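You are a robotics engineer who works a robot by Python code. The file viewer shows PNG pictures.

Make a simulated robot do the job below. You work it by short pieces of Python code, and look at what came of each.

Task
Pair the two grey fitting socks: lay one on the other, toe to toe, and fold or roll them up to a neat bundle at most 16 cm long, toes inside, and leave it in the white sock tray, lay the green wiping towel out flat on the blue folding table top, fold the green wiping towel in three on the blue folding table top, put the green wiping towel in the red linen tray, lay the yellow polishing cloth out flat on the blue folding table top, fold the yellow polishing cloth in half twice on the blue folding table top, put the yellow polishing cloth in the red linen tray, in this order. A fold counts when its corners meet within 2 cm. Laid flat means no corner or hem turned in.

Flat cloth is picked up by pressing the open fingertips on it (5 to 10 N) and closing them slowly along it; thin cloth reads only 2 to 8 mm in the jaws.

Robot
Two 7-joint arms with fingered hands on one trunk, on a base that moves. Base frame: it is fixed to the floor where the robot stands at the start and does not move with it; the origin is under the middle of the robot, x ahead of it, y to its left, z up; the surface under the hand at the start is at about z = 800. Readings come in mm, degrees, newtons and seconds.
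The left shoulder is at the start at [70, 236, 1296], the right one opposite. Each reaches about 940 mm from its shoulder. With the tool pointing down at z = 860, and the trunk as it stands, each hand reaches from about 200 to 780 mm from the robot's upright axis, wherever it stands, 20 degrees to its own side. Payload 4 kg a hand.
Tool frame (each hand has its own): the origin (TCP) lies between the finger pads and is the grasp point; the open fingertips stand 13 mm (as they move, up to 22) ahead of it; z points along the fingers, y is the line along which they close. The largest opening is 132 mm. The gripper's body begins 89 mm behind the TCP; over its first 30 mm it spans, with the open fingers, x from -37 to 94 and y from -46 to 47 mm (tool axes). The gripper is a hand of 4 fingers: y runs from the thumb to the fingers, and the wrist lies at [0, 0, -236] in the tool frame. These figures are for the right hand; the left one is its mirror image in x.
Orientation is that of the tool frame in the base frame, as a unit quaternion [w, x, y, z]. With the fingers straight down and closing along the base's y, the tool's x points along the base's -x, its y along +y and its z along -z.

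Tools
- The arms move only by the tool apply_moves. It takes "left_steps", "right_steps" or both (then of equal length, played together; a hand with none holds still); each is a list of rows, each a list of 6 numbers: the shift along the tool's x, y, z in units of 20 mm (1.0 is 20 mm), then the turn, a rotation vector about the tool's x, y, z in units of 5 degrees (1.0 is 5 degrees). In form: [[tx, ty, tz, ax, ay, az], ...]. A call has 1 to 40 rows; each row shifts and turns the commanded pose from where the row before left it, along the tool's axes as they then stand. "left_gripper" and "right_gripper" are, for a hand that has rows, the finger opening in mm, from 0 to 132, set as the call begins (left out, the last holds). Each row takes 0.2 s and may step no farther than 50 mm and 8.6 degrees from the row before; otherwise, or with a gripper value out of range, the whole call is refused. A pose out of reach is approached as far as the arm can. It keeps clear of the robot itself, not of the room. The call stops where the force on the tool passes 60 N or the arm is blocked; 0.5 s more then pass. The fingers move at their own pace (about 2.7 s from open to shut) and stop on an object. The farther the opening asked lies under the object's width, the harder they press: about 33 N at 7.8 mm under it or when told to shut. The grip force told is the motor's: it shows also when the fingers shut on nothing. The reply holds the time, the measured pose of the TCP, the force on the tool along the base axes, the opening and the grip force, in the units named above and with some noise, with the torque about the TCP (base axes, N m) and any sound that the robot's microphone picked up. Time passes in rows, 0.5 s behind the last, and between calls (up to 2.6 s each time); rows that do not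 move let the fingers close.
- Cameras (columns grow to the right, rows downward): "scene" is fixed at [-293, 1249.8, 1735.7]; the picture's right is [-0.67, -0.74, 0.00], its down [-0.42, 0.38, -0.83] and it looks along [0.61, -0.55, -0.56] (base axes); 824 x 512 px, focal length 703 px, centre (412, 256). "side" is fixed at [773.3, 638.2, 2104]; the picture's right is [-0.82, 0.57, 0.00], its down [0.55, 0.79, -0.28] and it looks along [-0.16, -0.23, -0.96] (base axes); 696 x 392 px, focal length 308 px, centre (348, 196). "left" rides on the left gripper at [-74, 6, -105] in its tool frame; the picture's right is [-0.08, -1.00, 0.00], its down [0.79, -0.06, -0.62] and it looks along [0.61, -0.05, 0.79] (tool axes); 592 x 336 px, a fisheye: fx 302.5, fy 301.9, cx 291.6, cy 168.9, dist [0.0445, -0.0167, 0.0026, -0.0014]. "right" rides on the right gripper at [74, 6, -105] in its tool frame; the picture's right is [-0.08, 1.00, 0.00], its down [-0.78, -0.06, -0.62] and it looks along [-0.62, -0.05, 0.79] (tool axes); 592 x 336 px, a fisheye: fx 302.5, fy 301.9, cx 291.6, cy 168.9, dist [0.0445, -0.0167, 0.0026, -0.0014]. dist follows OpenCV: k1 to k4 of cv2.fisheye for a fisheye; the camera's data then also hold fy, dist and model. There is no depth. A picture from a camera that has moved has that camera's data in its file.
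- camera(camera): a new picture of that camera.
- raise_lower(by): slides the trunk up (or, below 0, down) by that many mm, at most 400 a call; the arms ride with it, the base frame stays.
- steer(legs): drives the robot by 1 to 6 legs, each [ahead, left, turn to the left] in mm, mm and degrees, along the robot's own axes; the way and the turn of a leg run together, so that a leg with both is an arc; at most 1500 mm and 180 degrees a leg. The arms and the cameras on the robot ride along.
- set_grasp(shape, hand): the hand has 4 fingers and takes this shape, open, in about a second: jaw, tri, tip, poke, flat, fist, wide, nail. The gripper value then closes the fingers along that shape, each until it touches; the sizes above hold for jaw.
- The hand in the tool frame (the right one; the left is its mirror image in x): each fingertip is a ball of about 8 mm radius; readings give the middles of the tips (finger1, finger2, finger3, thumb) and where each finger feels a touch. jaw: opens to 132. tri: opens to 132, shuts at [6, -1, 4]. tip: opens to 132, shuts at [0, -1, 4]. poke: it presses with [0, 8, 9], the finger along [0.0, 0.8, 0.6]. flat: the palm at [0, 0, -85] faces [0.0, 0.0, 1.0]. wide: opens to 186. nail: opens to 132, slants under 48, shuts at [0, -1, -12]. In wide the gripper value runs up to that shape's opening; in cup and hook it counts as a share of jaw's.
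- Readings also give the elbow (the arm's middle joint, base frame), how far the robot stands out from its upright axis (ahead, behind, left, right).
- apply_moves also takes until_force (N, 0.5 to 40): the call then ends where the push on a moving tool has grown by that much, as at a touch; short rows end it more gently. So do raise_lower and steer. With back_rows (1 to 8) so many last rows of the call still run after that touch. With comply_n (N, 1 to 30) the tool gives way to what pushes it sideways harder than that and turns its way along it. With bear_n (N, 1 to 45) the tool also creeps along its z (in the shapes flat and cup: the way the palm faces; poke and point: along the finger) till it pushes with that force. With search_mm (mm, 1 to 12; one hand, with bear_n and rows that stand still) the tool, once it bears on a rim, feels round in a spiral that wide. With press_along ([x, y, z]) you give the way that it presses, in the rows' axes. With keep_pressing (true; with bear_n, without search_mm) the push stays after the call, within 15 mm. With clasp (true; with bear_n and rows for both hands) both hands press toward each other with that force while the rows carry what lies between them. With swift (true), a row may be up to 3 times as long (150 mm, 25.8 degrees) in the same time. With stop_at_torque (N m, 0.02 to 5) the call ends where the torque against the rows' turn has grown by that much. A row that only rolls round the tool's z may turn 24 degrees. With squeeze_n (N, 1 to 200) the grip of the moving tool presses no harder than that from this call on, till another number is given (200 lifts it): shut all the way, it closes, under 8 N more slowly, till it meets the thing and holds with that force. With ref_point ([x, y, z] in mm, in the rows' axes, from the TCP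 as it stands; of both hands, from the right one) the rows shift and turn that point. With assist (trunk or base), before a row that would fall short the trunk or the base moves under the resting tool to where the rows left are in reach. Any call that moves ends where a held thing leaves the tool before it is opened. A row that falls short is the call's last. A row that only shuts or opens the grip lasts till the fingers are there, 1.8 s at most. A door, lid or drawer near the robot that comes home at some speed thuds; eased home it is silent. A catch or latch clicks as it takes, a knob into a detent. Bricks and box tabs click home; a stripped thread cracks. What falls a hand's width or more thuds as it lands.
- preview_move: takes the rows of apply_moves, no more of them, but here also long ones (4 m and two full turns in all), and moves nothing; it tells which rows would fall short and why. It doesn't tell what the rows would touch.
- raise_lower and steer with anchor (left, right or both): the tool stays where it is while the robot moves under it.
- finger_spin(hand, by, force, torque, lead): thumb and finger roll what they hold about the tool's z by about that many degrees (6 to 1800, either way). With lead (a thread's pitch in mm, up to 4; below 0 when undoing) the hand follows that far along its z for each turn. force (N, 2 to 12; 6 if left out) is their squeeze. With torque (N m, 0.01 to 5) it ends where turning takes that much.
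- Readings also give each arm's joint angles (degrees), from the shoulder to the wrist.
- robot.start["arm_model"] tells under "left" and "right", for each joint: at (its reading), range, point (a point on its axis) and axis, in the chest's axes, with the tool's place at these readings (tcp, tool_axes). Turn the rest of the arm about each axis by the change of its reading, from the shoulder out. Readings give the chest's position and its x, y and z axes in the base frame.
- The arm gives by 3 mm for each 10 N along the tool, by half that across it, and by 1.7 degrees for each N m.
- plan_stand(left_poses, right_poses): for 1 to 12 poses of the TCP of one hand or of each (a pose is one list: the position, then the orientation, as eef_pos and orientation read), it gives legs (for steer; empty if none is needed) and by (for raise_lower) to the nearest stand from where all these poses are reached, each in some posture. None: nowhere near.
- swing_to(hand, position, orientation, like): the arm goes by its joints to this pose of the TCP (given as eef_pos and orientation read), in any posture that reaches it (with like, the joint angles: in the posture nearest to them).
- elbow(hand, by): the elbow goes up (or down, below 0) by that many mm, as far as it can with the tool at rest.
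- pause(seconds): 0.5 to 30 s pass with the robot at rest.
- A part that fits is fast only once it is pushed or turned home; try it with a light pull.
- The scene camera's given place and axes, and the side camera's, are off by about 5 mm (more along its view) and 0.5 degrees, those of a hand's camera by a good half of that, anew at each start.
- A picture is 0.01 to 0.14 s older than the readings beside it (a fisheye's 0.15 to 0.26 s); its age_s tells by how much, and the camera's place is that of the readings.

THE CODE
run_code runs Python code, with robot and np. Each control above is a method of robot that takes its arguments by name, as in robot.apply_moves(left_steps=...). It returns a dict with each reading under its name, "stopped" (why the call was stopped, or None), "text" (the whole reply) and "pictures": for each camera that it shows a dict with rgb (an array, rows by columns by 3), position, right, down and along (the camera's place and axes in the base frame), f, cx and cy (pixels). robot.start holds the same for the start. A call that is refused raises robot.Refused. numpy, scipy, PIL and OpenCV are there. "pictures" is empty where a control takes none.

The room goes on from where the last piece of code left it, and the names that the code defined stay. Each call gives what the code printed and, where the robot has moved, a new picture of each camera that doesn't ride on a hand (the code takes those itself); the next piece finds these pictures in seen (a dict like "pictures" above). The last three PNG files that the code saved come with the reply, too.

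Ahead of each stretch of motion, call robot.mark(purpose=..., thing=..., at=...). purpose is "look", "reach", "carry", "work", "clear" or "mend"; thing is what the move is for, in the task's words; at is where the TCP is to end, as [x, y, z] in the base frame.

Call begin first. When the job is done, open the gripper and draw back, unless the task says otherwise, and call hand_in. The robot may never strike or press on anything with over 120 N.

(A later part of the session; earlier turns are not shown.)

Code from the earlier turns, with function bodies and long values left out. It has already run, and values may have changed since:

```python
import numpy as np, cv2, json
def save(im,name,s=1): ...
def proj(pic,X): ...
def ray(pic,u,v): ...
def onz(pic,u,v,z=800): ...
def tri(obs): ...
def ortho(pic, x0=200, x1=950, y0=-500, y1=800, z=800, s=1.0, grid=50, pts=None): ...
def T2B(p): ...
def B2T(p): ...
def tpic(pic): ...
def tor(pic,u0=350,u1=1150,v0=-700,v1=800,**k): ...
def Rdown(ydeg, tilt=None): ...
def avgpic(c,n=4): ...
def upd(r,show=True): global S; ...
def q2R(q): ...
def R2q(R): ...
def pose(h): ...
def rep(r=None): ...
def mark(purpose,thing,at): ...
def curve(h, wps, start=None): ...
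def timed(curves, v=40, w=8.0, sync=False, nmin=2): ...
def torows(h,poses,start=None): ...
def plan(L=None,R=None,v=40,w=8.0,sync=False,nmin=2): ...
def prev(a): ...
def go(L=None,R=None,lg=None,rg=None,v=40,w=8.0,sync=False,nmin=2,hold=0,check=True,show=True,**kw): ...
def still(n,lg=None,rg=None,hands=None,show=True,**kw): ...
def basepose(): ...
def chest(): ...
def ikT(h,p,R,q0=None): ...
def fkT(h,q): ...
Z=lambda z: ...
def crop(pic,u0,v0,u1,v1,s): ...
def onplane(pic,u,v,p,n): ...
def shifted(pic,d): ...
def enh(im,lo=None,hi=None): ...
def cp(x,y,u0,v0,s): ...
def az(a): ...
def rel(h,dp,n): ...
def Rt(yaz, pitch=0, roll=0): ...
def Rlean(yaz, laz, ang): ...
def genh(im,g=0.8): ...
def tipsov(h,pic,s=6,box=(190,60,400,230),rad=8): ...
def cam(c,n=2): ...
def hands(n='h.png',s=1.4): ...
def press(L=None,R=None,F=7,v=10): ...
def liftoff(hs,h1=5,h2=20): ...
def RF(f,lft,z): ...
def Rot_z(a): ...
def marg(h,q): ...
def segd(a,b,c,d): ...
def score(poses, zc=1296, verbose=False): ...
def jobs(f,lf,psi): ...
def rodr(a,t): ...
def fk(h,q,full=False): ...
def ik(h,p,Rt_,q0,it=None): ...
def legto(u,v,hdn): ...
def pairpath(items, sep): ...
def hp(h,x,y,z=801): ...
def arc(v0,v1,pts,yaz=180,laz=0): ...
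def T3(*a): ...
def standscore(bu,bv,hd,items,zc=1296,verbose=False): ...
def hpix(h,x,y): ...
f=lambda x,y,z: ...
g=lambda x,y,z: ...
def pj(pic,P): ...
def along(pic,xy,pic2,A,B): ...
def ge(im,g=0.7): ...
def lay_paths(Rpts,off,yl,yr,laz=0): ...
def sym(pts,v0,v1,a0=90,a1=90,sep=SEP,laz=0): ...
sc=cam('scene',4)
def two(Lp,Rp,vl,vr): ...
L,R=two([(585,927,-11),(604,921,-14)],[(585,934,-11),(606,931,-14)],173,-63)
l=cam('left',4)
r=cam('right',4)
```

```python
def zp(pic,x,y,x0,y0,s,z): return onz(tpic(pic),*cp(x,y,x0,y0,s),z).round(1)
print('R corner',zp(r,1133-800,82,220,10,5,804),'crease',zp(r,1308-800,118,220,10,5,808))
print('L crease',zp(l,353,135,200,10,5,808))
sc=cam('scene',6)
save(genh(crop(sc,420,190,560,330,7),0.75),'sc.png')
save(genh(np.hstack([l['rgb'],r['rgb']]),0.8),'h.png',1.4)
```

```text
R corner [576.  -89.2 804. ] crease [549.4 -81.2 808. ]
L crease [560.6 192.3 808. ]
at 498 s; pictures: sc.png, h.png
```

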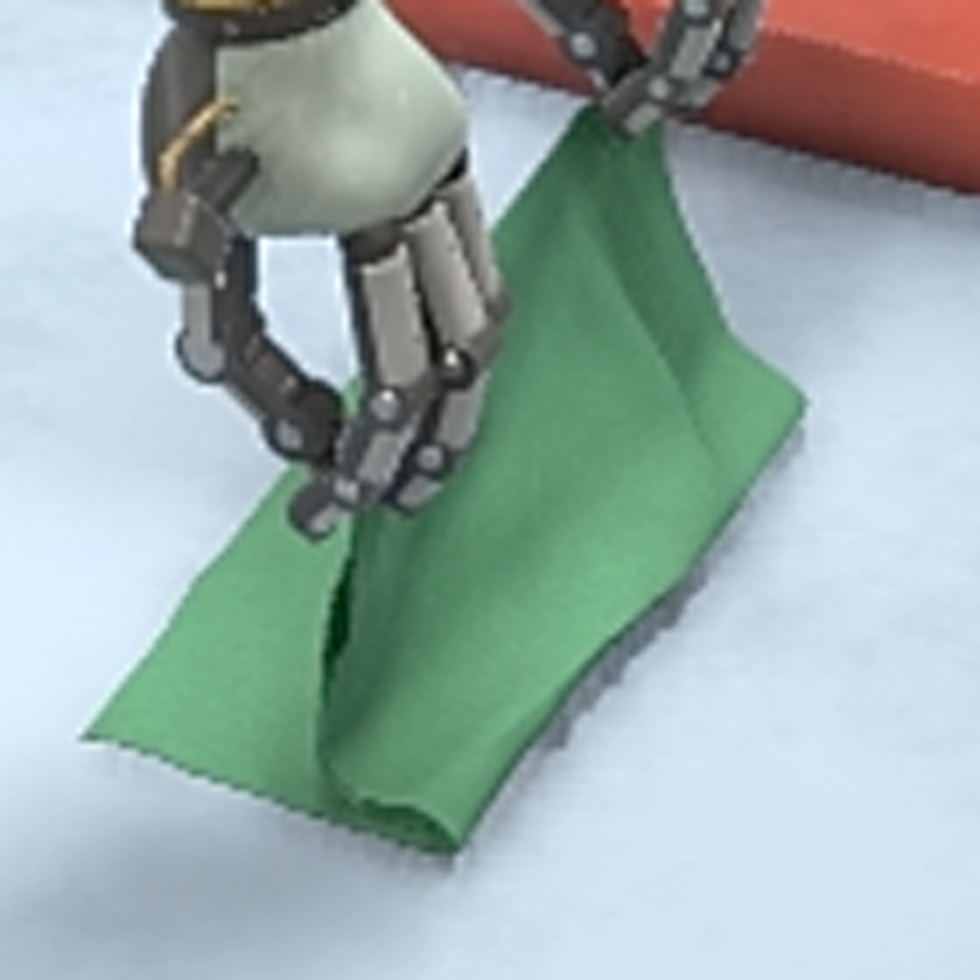

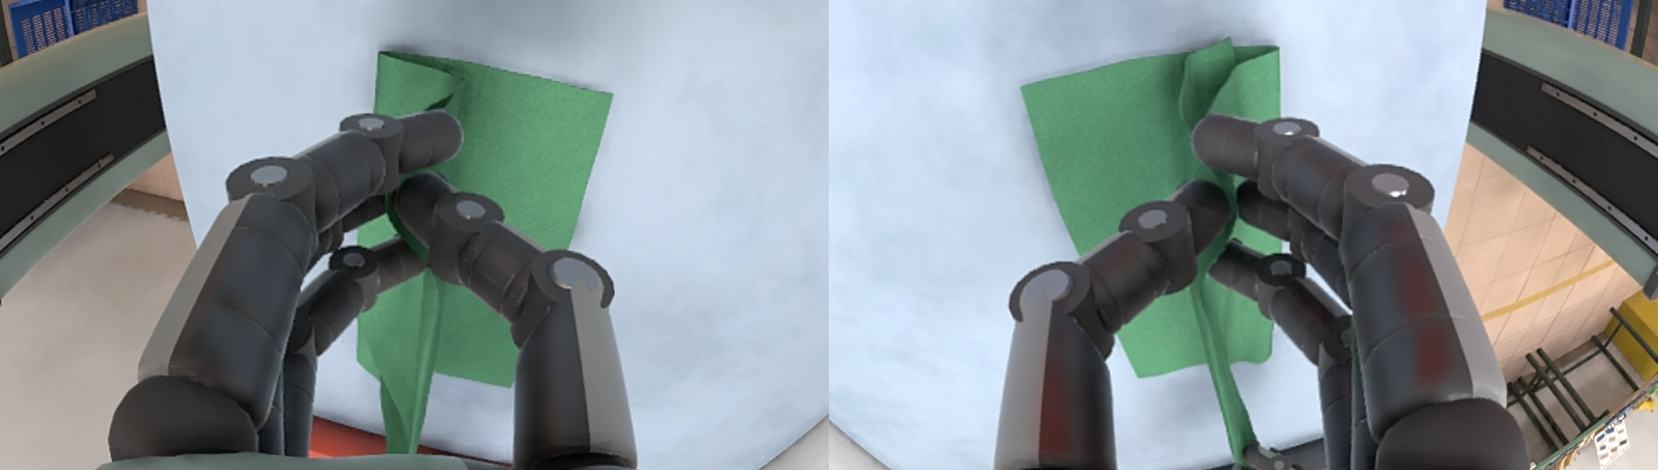

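```python
mark('mend','green wiping towel',[590,55,908])
Lp=[(582,942,-10),(550,952,-7),(527,953,-6),(523,949,-6),(527,941,-6),(536,936,-6),(549,931,-7),(564,925,-9),(584,905,-14)]
Rp=[(582,949,-10),(550,959,-7),(527,960,-6),(523,957,-6),(528,950,-6),(538,944,-6),(552,939,-7),(568,932,-9),(590,910,-14)]
L,R=two(Lp,Rp,173,-63)
go(L=L,R=R,v=14,w=5,sync=True)
l=cam('left',4);r=cam('right',4)
save(genh(np.hstack([crop(l,200,10,360,130,5),crop(r,220,10,380,130,5)]),0.6),'hz.png')
save(genh(np.hstack([l['rgb'],r['rgb']]),0.8),'h.png',1.4)
sc=cam('scene',4)
save(genh(crop(sc,420,190,560,330,7),0.75),'sc.png')
```

```text
t 501.5 stopped: None
   > left joints allow a turn about the tool's z of: [170.0, -180.0]
   > right joints allow a turn about the tool's z of: [180.0, -170.0]
   > stops so far: 1, the hardest at 92 N
  left [583.4 173.3 905.4] yaz 179.7 z [-0.24 -0.   -0.97] F [ 0.6 -1.1 -0.3] open 0.1 grip 10.7 q [99, 26, -118, 114, -66, 12, -6]
  right [590.7 -62.4 908.4] yaz 180.3 z [-0.25 -0.   -0.97] F [-0.2  1.3  0.6] open 0.1 grip 11.4 q [99, 28, -116, 115, -68, 12, -5]
at 502 s; pictures: scene, side, hz.png, h.png, sc.png
```

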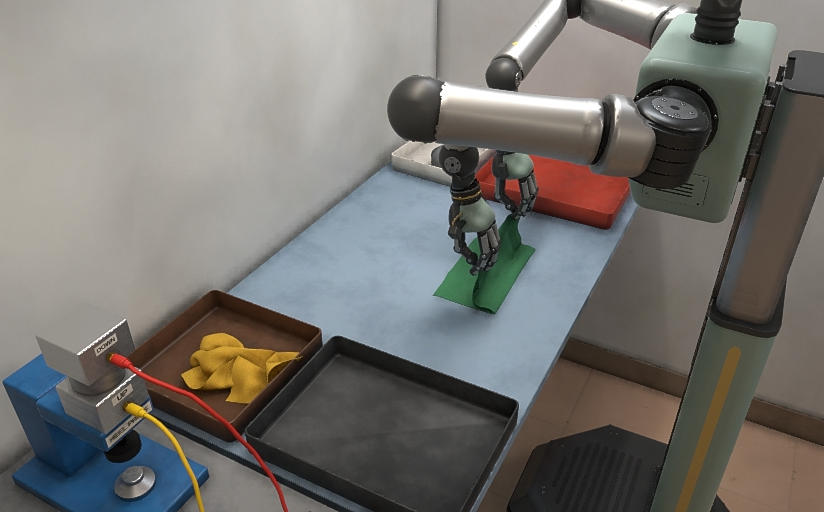

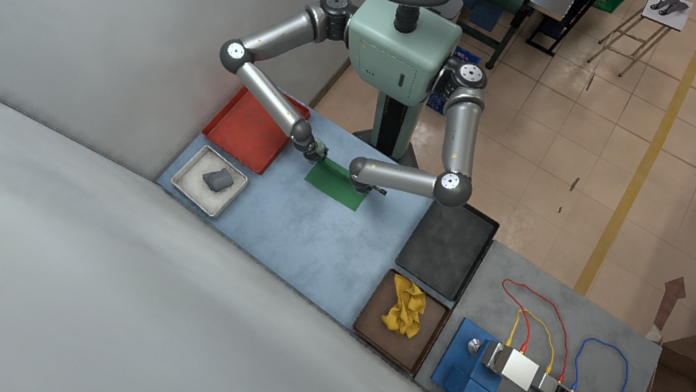

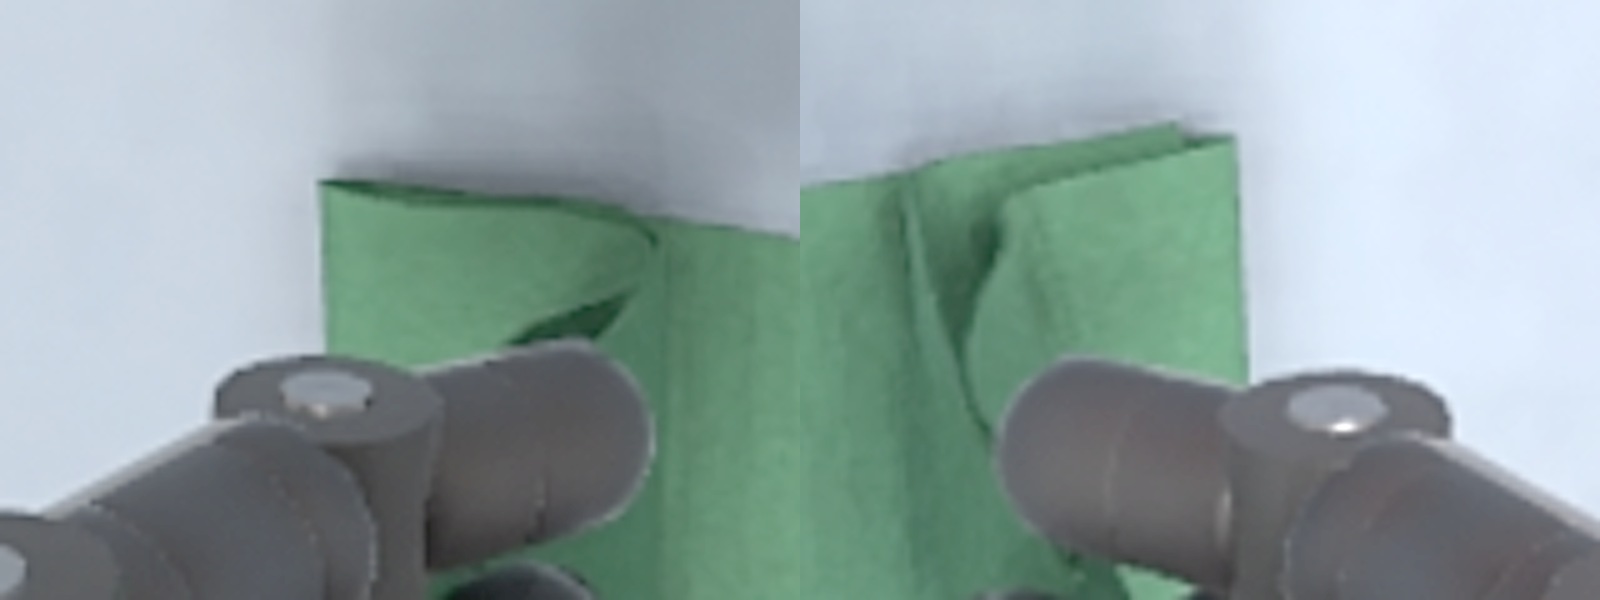

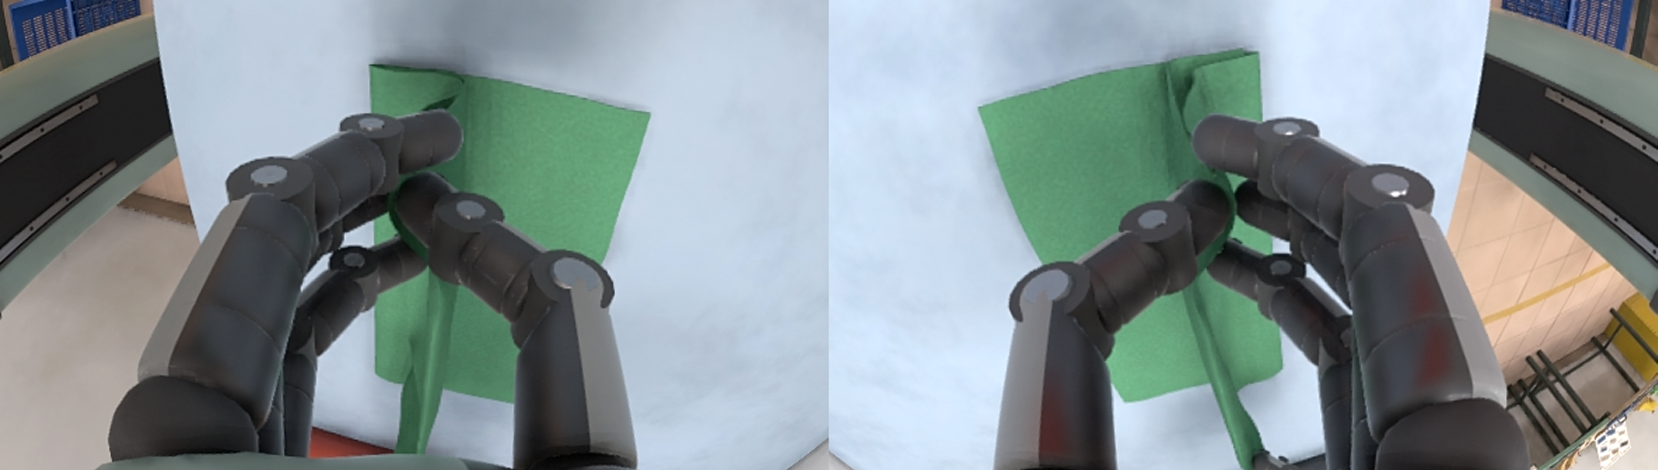

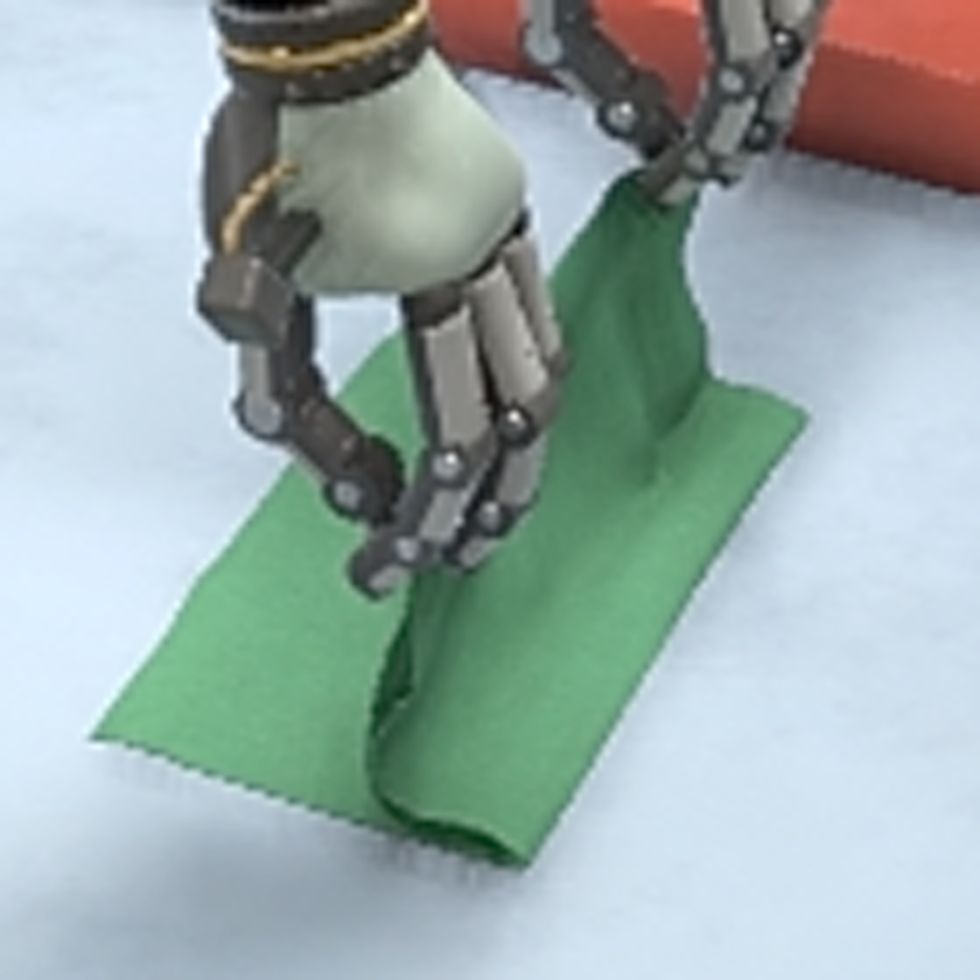

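```python
print('R corner',zp(r,1180-800,120,220,10,5,805),'crease',zp(r,1235-800,137,220,10,5,808),'hem',hp('r',978,107).round())
print('L crease',zp(l,320,182,200,10,5,808),'hem',hp('l',651,113).round())
print('scene',zp(sc,530,868,420,190,7,805),zp(sc,808,415,420,190,7,810))
```

```text
R corner [558.  -86.8 805. ] crease [551.  -84.1 808. ] hem [697. -83. 801.]
L crease [540.5 187.5 808. ] hem [685. 189. 801.]
scene [534.9 187.2 805. ] [542.7 -76.5 810. ]
at 502 s; pictures: none, as the robot has not moved
```

```python
mark('work','green wiping towel',[667,54,833])
L,R=two([(620,870,-24),(645,846,-33),(661,833,-38)],[(628,872,-24),(655,846,-33),(672,833,-38)],171.5,-64)
go(L=L,R=R,v=14,w=5,sync=True)
l=cam('left',3);r=cam('right',3)
save(genh(np.hstack([crop(l,140,20,380,200,3.4),crop(r,190,20,430,200,3.4)]),0.7),'hz.png')
save(genh(np.hstack([l['rgb'],r['rgb']]),0.8),'h.png',1.4)
sc=cam('scene',4)
save(genh(crop(sc,410,210,560,330,7),0.75),'sc.png')
```

```text
t 504.7 stopped: None
   > left joints allow a turn about the tool's z of: [140.0, -220.0]
   > right joints allow a turn about the tool's z of: [220.0, -140.0]
   > stops so far: 1, the hardest at 92 N
  left [661.2 170.3 833.5] yaz 180.2 z [-0.61  0.   -0.79] F [ 1.3 -0.4 -0.5] open 0.1 grip 11.1 q [87, -1, -138, 55, -73, 54, -42]
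  right [672.1 -65.  834. ] yaz 179.3 z [-0.61  0.   -0.79] F [-0.1  0.4 -0.7] open 0.1 grip 10.9 q [87, 2, -136, 55, -74, 53, -42]
at 505 s; pictures: scene, side, hz.png, h.png, sc.png
```

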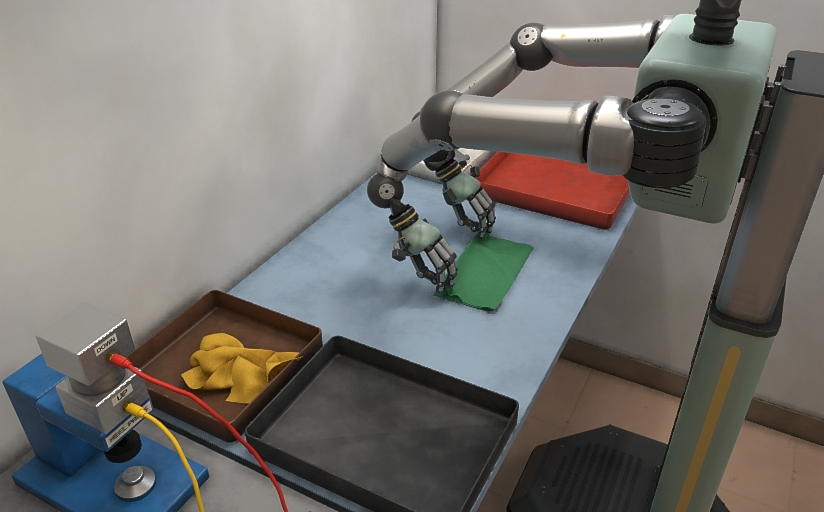

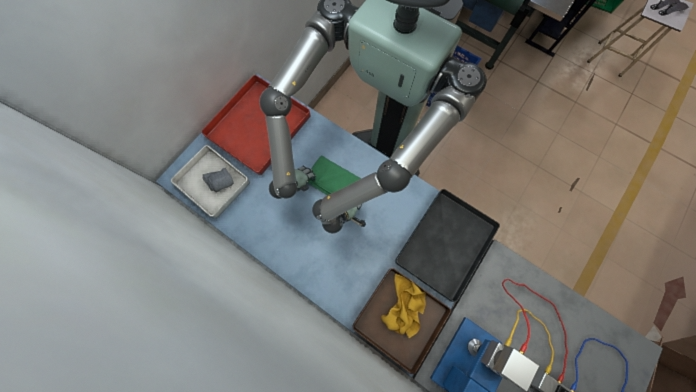

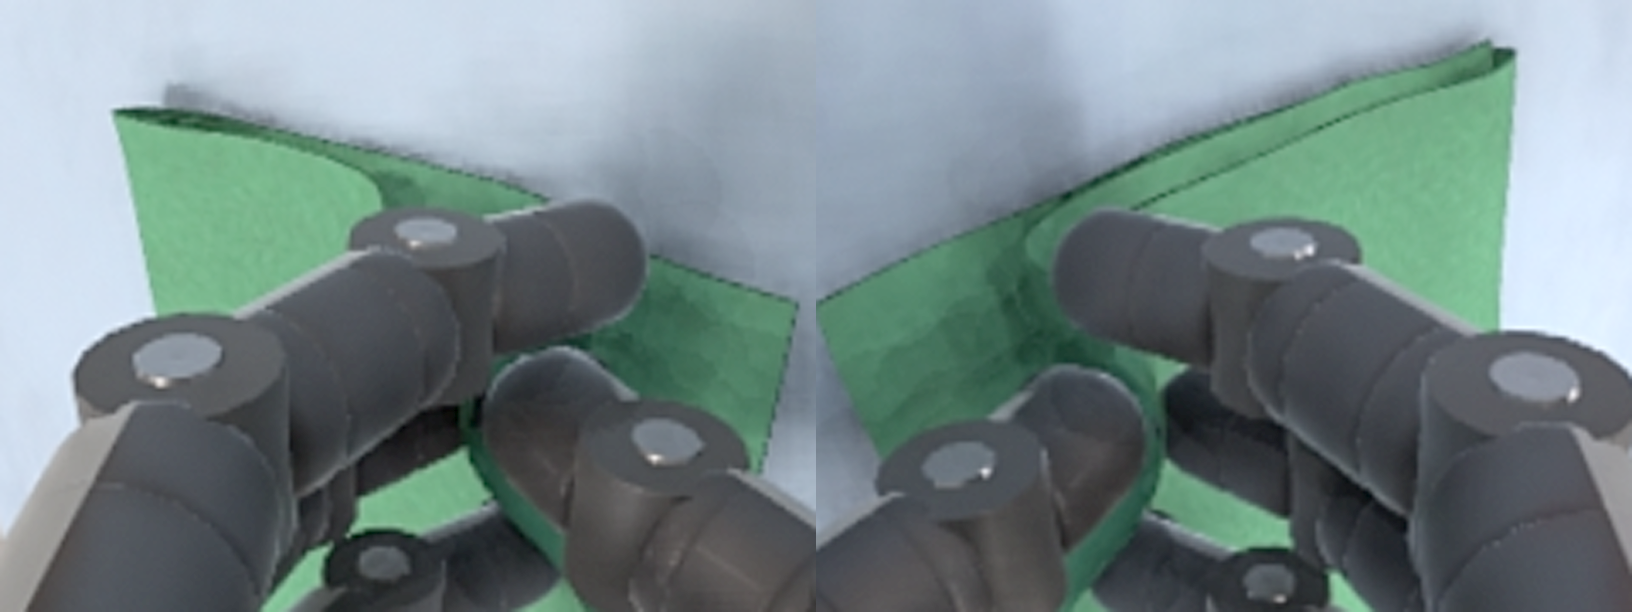

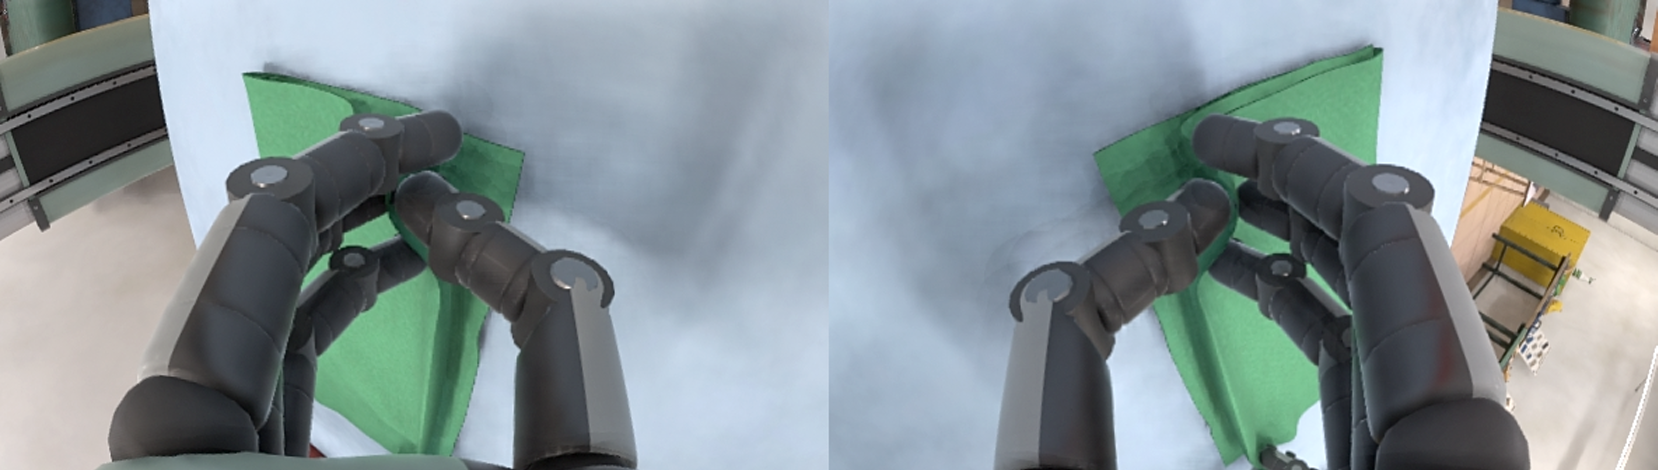

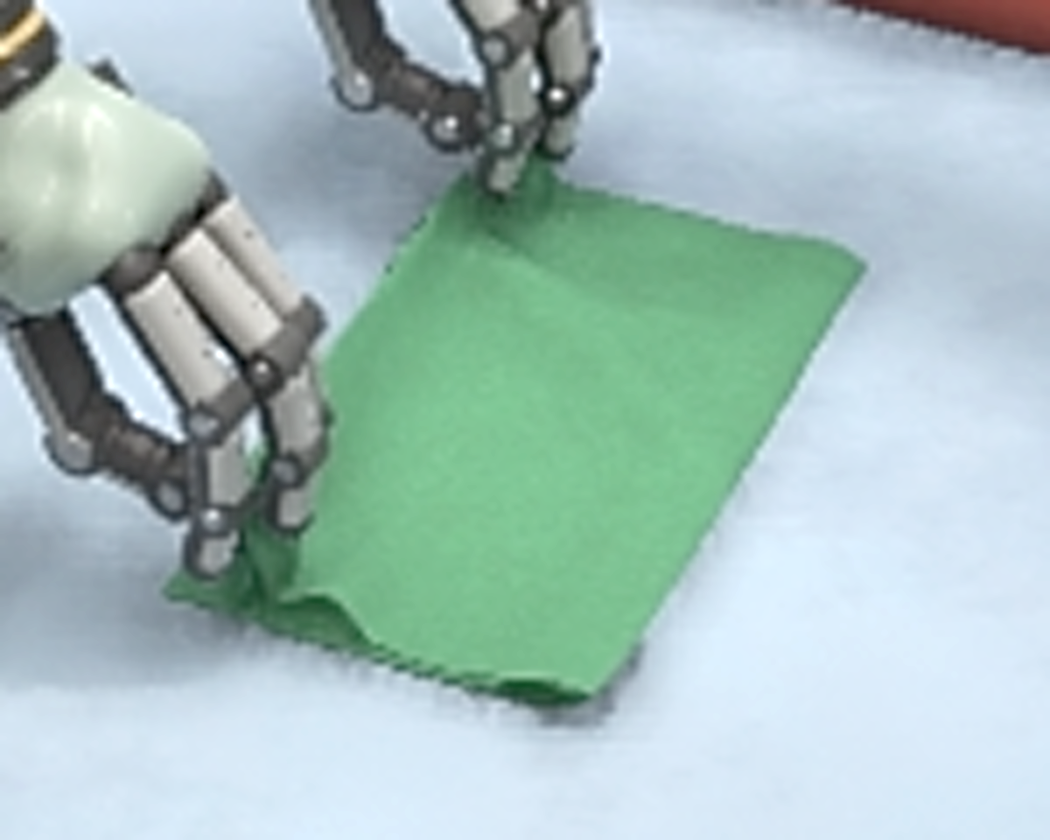

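```python
mark('clear','green wiping towel',[700,54,880])
still(5,lg=26,rg=26)
L,R=two([(676,835,-36),(692,842,-30),(700,885,-10)],[(687,835,-35),(702,842,-29),(708,885,-10)],171.5,-64)
go(L=L,R=R,v=14,w=5,sync=True)
l,r=hands('h.png')
sc=cam('scene',4)
save(genh(crop(sc,410,210,560,330,7),0.75),'sc.png')
```

```text
t 506.5 stopped: None
   > left_mean force: [0.03, 0.09, 0.0]
   > right_mean force: [-0.02, 0.12, -0.02]
   > left joints allow a turn about the tool's z of: [140.0, -220.0]
   > right joints allow a turn about the tool's z of: [220.0, -140.0]
   > stops so far: 1, the hardest at 92 N
  left [661.1 170.7 833.4] yaz 180.2 z [-0.61  0.   -0.79] F [ 0.1  0.4 -0.9] open 26.3 grip 0.1 q [87, -1, -138, 55, -73, 54, -42]
  right [672.4 -65.2 834.1] yaz 179.3 z [-0.61  0.   -0.79] F [-0.1  0.3  0.4] open 25.4 grip 0.0 q [87, 2, -136, 55, -74, 53, -42]
t 508.7 stopped: None
   > left joints allow a turn about the tool's z of: [160.0, -200.0]
   > right joints allow a turn about the tool's z of: [200.0, -160.0]
   > stops so far: 1, the hardest at 92 N
  left [702.1 172.8 885.4] yaz 180.0 z [-0.18 -0.   -0.98] F [-0.2 -0.  -0.9] open 26.3 grip 0.0 q [98, 18, -121, 90, -65, 17, -20]
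  right [706.8 -61.5 884. ] yaz 179.9 z [-0.18  0.   -0.98] F [ 0.4 -0.8 -0.3] open 25.4 grip 0.2 q [98, 21, -120, 92, -66, 16, -19]
at 509 s; pictures: scene, side, h.png, sc.png
```

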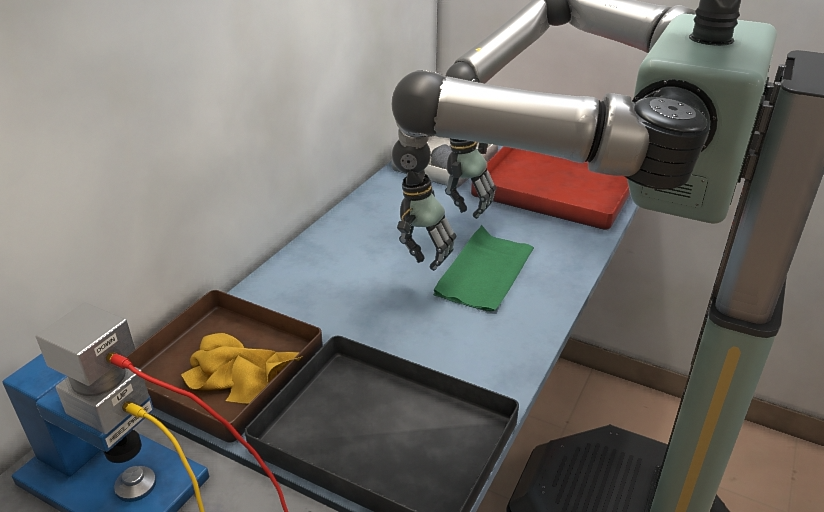

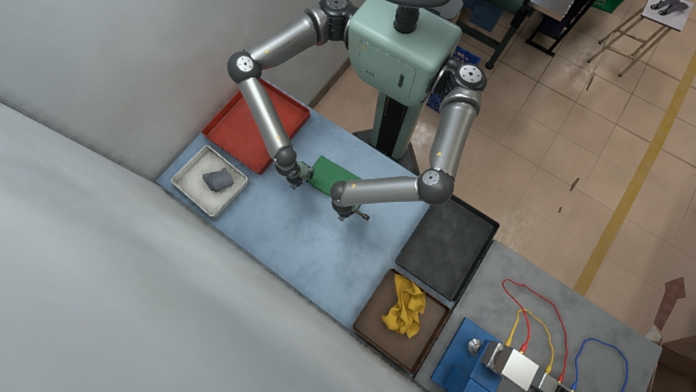

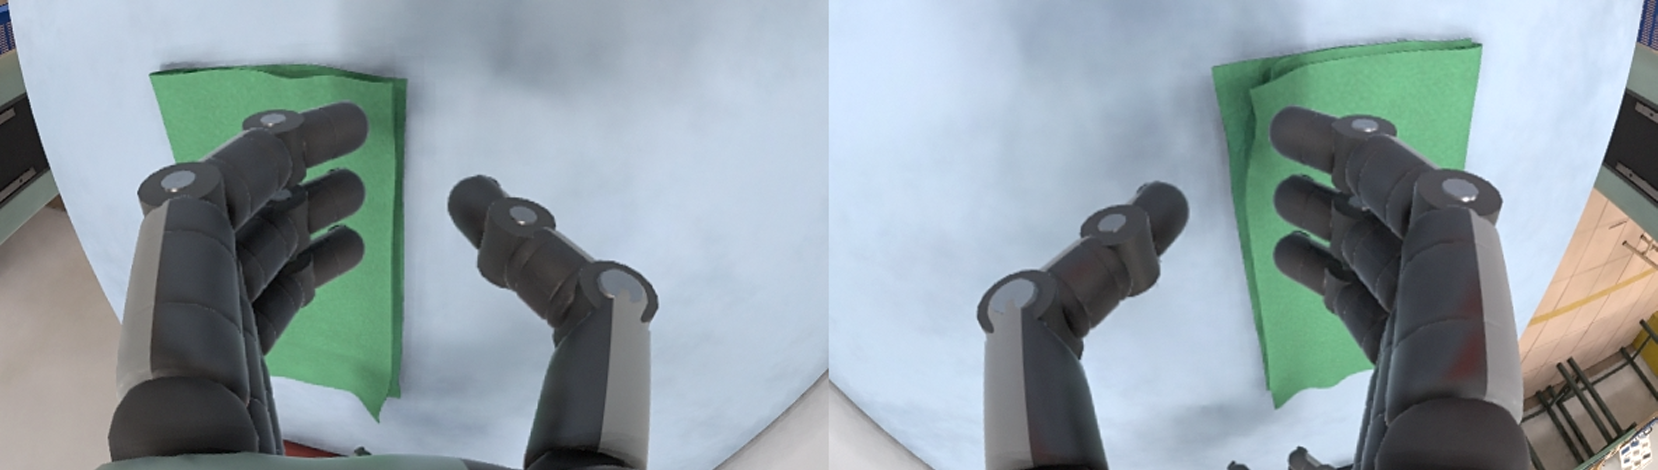

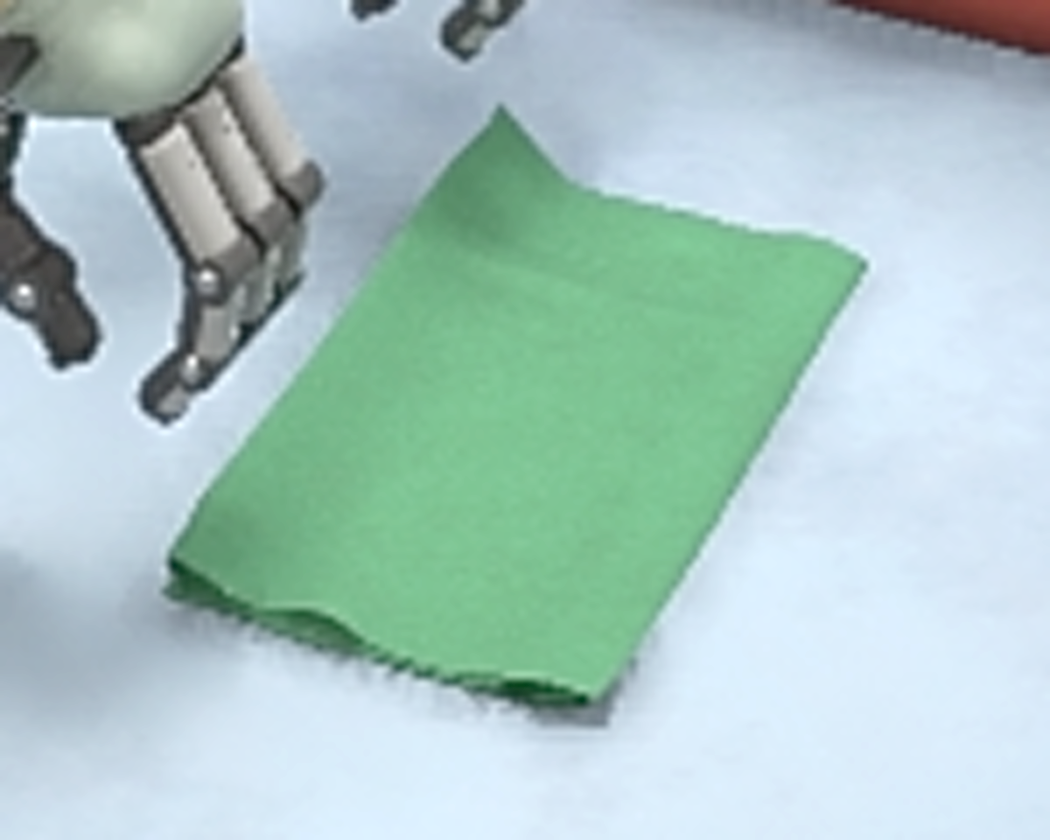

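```python
def hq(h,x,y): return ((l,x/1.4-.14,y/1.4-.14) if h=='l' else (r,x/1.4-592-.14,y/1.4-.14))
print('R crest',T3(hq('r',1250,90),hq('l',378,423)),T3(hq('r',1250,90),(sc,)+cp(501,103,410,210,7)))
print('L crest',T3(hq('l',392,83),hq('r',1277,408)),T3(hq('l',392,83),(sc,)+cp(169,558,410,210,7)))
print('bottom',hp('l',407,79).round(),hp('r',1212,67).round())
print('crease',hp('l',150,74,808).round(),hp('r',1482,44,808).round(),'inner R',hp('r',1471,39,805).round())
print('L crease tri',T3(hq('l',150,74),(sc,)+cp(596,700,410,210,7)),'R',T3(hq('r',1482,44),(sc,)+cp(868,264,410,210,7)))
```

```text
R crest [689.2 -79.6 829.7] [689.  -82.2 832.8]
L crest [681.9 190.2 817.2] [680.3 188.9 817.4]
bottom [685. 188. 801.] [703. -84. 801.]
crease [541. 184. 808.] [562. -90. 808.] inner R [567. -91. 805.]
L crease tri [539.8 182.6 808.8] R [553.  -89.4 801.8]
at 509 s; pictures: none, as the robot has not moved
```

```python
mark('work','green wiping towel',[733,54,826])
RP8=Rlean(183,0,8)
go(L=[((716,160,866),RP8),((719,158,846),RP8),((726,158,828),RP8)],R=[((724,-52,870),RP8),((728,-50,852),RP8),((742,-50,828),RP8)],lg=66,rg=66,v=10,w=4,sync=True)
still(5,hands=['left','right'],bear_n=4)
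l,r=hands('h.png')
```

```text
t 512.0 stopped: None
   > left joints allow a turn about the tool's z of: [170.0, -200.0]
   > right joints allow a turn about the tool's z of: [200.0, -160.0]
   > stops so far: 1, the hardest at 92 N
  left [725.1 157.5 827. ] yaz 183.3 z [ 0.14 -0.   -0.99] F [-0.2 -0.2  0. ] open 65.1 grip 0.1 q [93, 19, -124, 98, -55, -9, -11]
  right [744.4 -52.5 828.9] yaz 183.0 z [ 0.14 -0.   -0.99] F [-0.5  0.2 -0.1] open 65.2 grip 0.0 q [94, 21, -124, 96, -55, -8, -18]
t 513.4 stopped: None
   > left_mean force: [-0.03, -0.04, 0.5]
   > right_mean force: [-0.06, 0.12, -0.1]
   > left joints allow a turn about the tool's z of: [170.0, -200.0]
   > right joints allow a turn about the tool's z of: [200.0, -160.0]
   > stops so far: 1, the hardest at 92 N
  left [725.7 158.2 823.7] yaz 183.3 z [ 0.14  0.   -0.99] F [ 0.2 -0.7  2.3] open 65.3 grip 0.0 q [92, 18, -124, 96, -55, -9, -11]
  right [742.1 -51.6 821.2] yaz 183.1 z [ 0.14 -0.   -0.99] F [-1.1 -0.8 -0.5] open 65.2 grip 0.1 q [93, 21, -125, 95, -54, -8, -18]
at 513 s; pictures: scene, side, h.png
```

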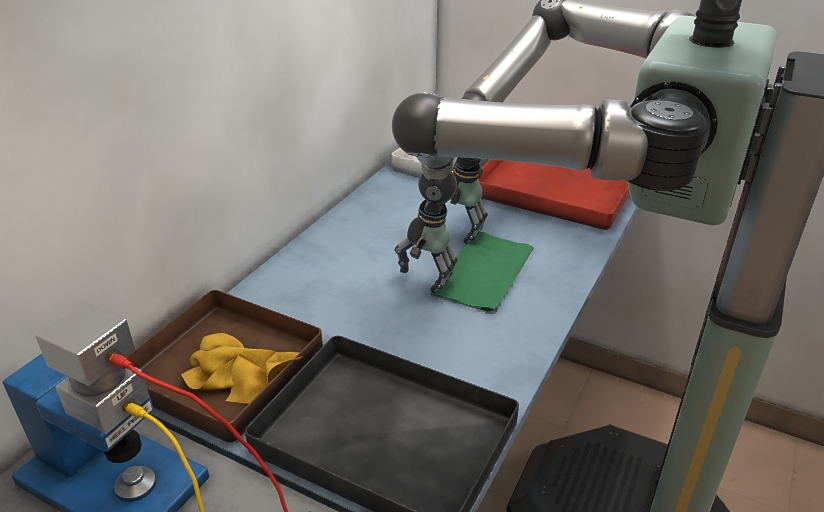

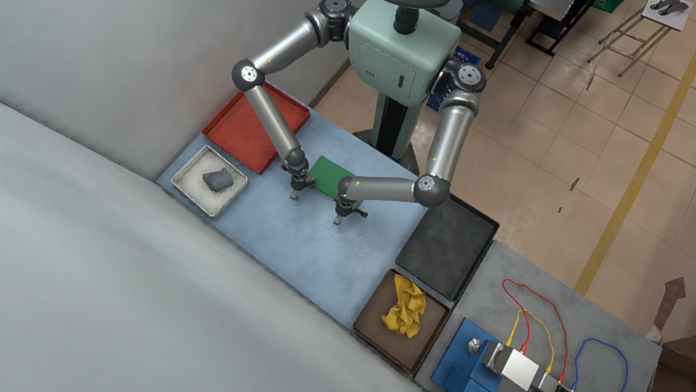

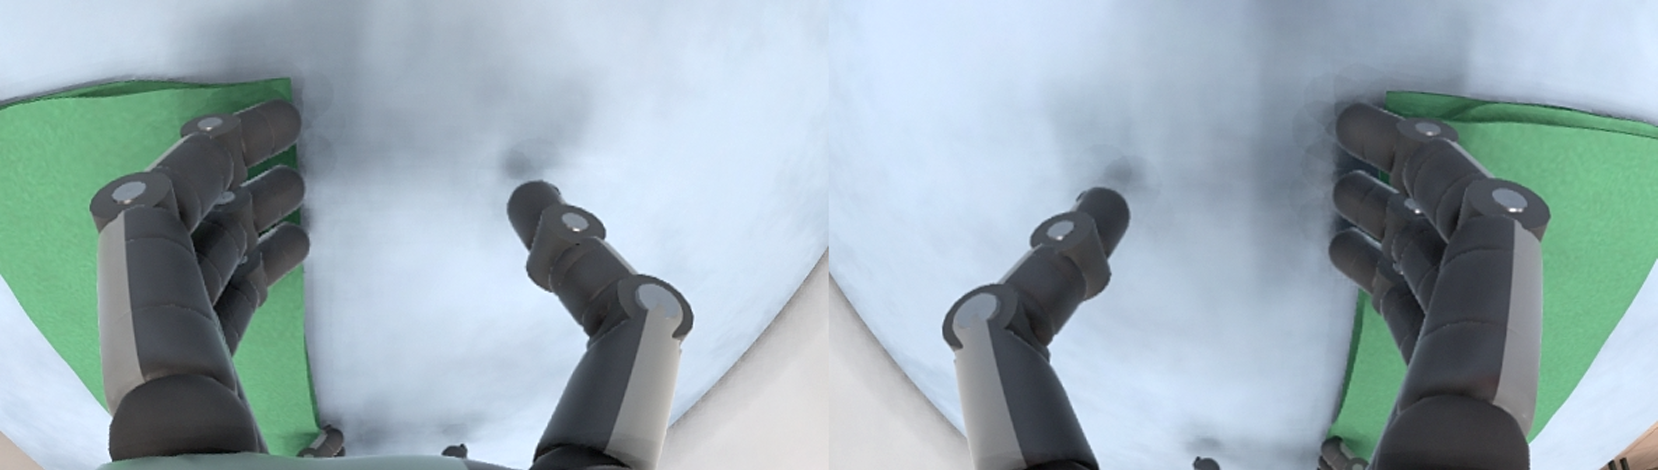

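```python
mark('reach','green wiping towel',[609,50,865])
RP=Rdown(183)
go(L=[((728,158,848),RP8),((700,156,872),Rlean(183,0,5)),((604,148,868),RP)],R=[((745,-51,848),RP8),((715,-51,874),Rlean(183,0,5)),((616,-49,868),RP)],v=25,w=4,sync=True)
l,r=hands('h.png')
sc=cam('scene',4)
save(genh(crop(sc,410,210,560,330,7),0.75),'sc.png')
```

```text
t 515.5 stopped: None
   > left joints allow a turn about the tool's z of: [180.0, -170.0]
   > right joints allow a turn about the tool's z of: [180.0, -170.0]
   > stops so far: 1, the hardest at 92 N
  left [603.  147.2 867.6] yaz 182.8 z [ 0.01  0.   -1.  ] F [-0.2 -0.3  0. ] open 65.3 grip 0.0 q [96, 21, -120, 117, -63, -8, 4]
  right [616.2 -50.9 868.4] yaz 182.8 z [ 0. -0. -1.] F [-1.   0.5  0.3] open 65.2 grip 0.1 q [97, 25, -121, 118, -62, -7, -3]
at 515 s; pictures: scene, side, h.png, sc.png
```

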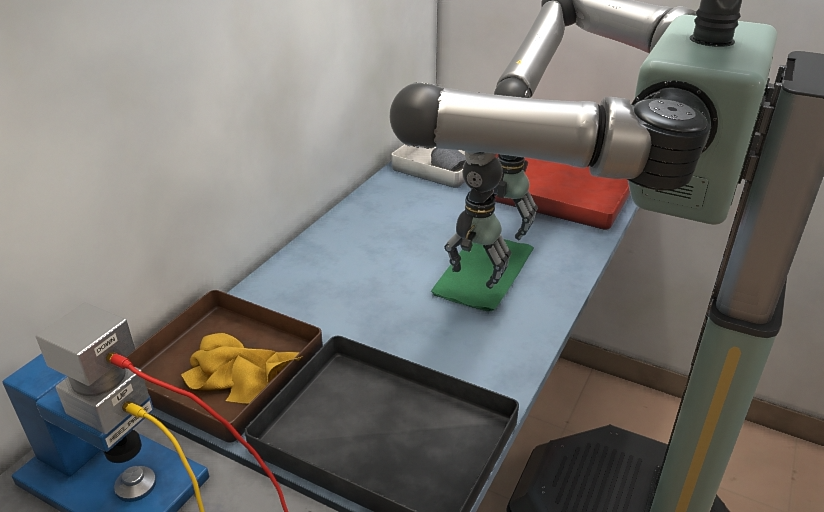

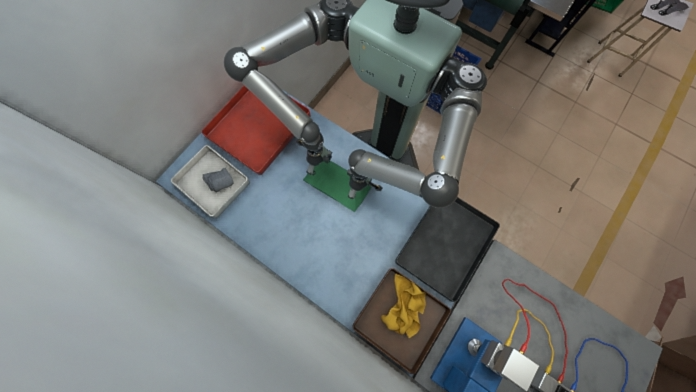

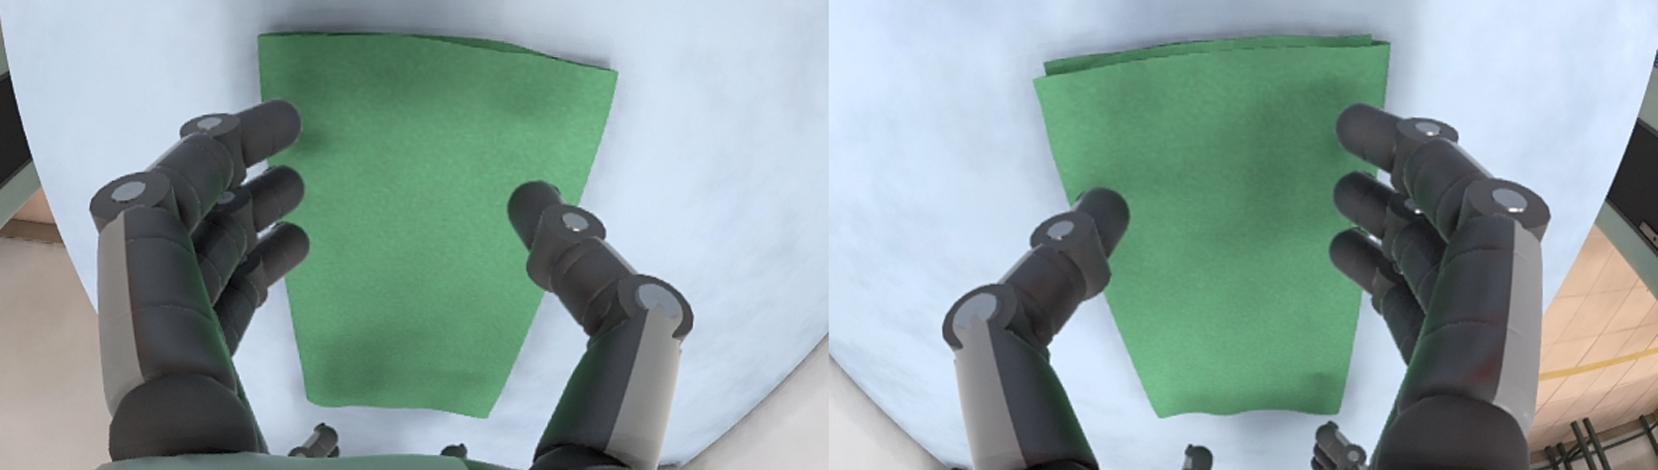

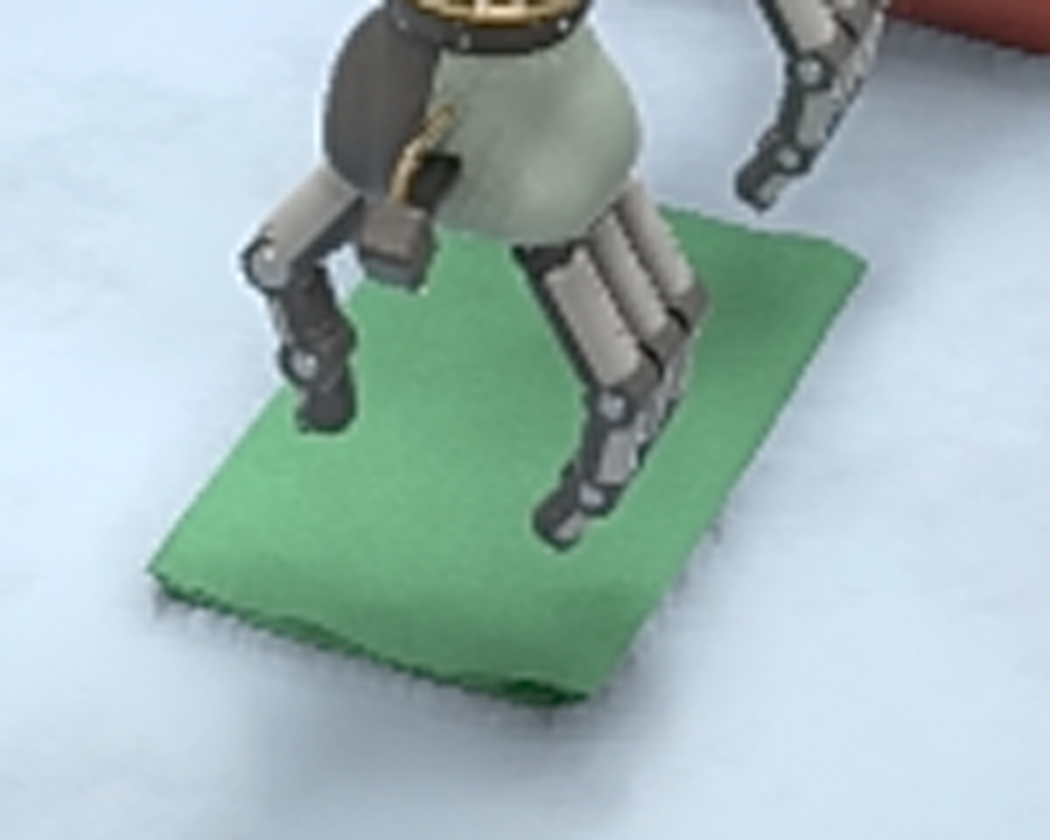

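```python
print('R crest',T3(hq('r',1032,79),hq('l',488,418)),'bottom',hp('r',1044,62).round())
print('L crest',T3(hq('l',618,72),hq('r',1159,418)))
print('crease L',T3(hq('l',258,35),hq('r',1339,414)),'R',T3(hq('r',1390,42),hq('l',308,403)),'inner R',hp('r',1371,35,805).round())
print(basepose())
```

```text
R crest [699.5 -81.3 811.9] bottom [699. -85. 801.]
L crest [686.5 191.  811.1]
crease L [541.7 185.8 812.5] R [553.3 -88.8 803.4] inner R [562. -92. 805.]
(array([201.,  55.]), 1.3999999999999986)
at 515 s; pictures: none, as the robot has not moved
```

```python
b,hd=basepose()
def rfpair(f,lf,z,a,sep,lean=0):
    c=RF(f,lf,z);A=a+hd
    R_=Rlean(A+90,A-90,lean)
    return (c+sep/2*az(A),R_),(c-sep/2*az(A),R_)
its=[rfpair(450,50,900,78,197),rfpair(510,120,950,57,197),rfpair(522,132,950,55,197),rfpair(522,132,870,55,197),rfpair(498,149,830,55,197)]
print(prev(plan([i[0] for i in its],[i[1] for i in its],30,5,True,2)))
print(legto(200,0,-55))
print(standscore(200,0,-55,[(((706,-352,950),Rdown(90)),((509,-352,950),Rdown(90))),(((706,-330,830),Rdown(90)),((509,-330,830),Rdown(90)))]))
```

```text
True
[24.898838461544837, -51.6013616294266, -56.4]
(np.float64(11.7), -449)
at 515 s; pictures: scene, side
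```

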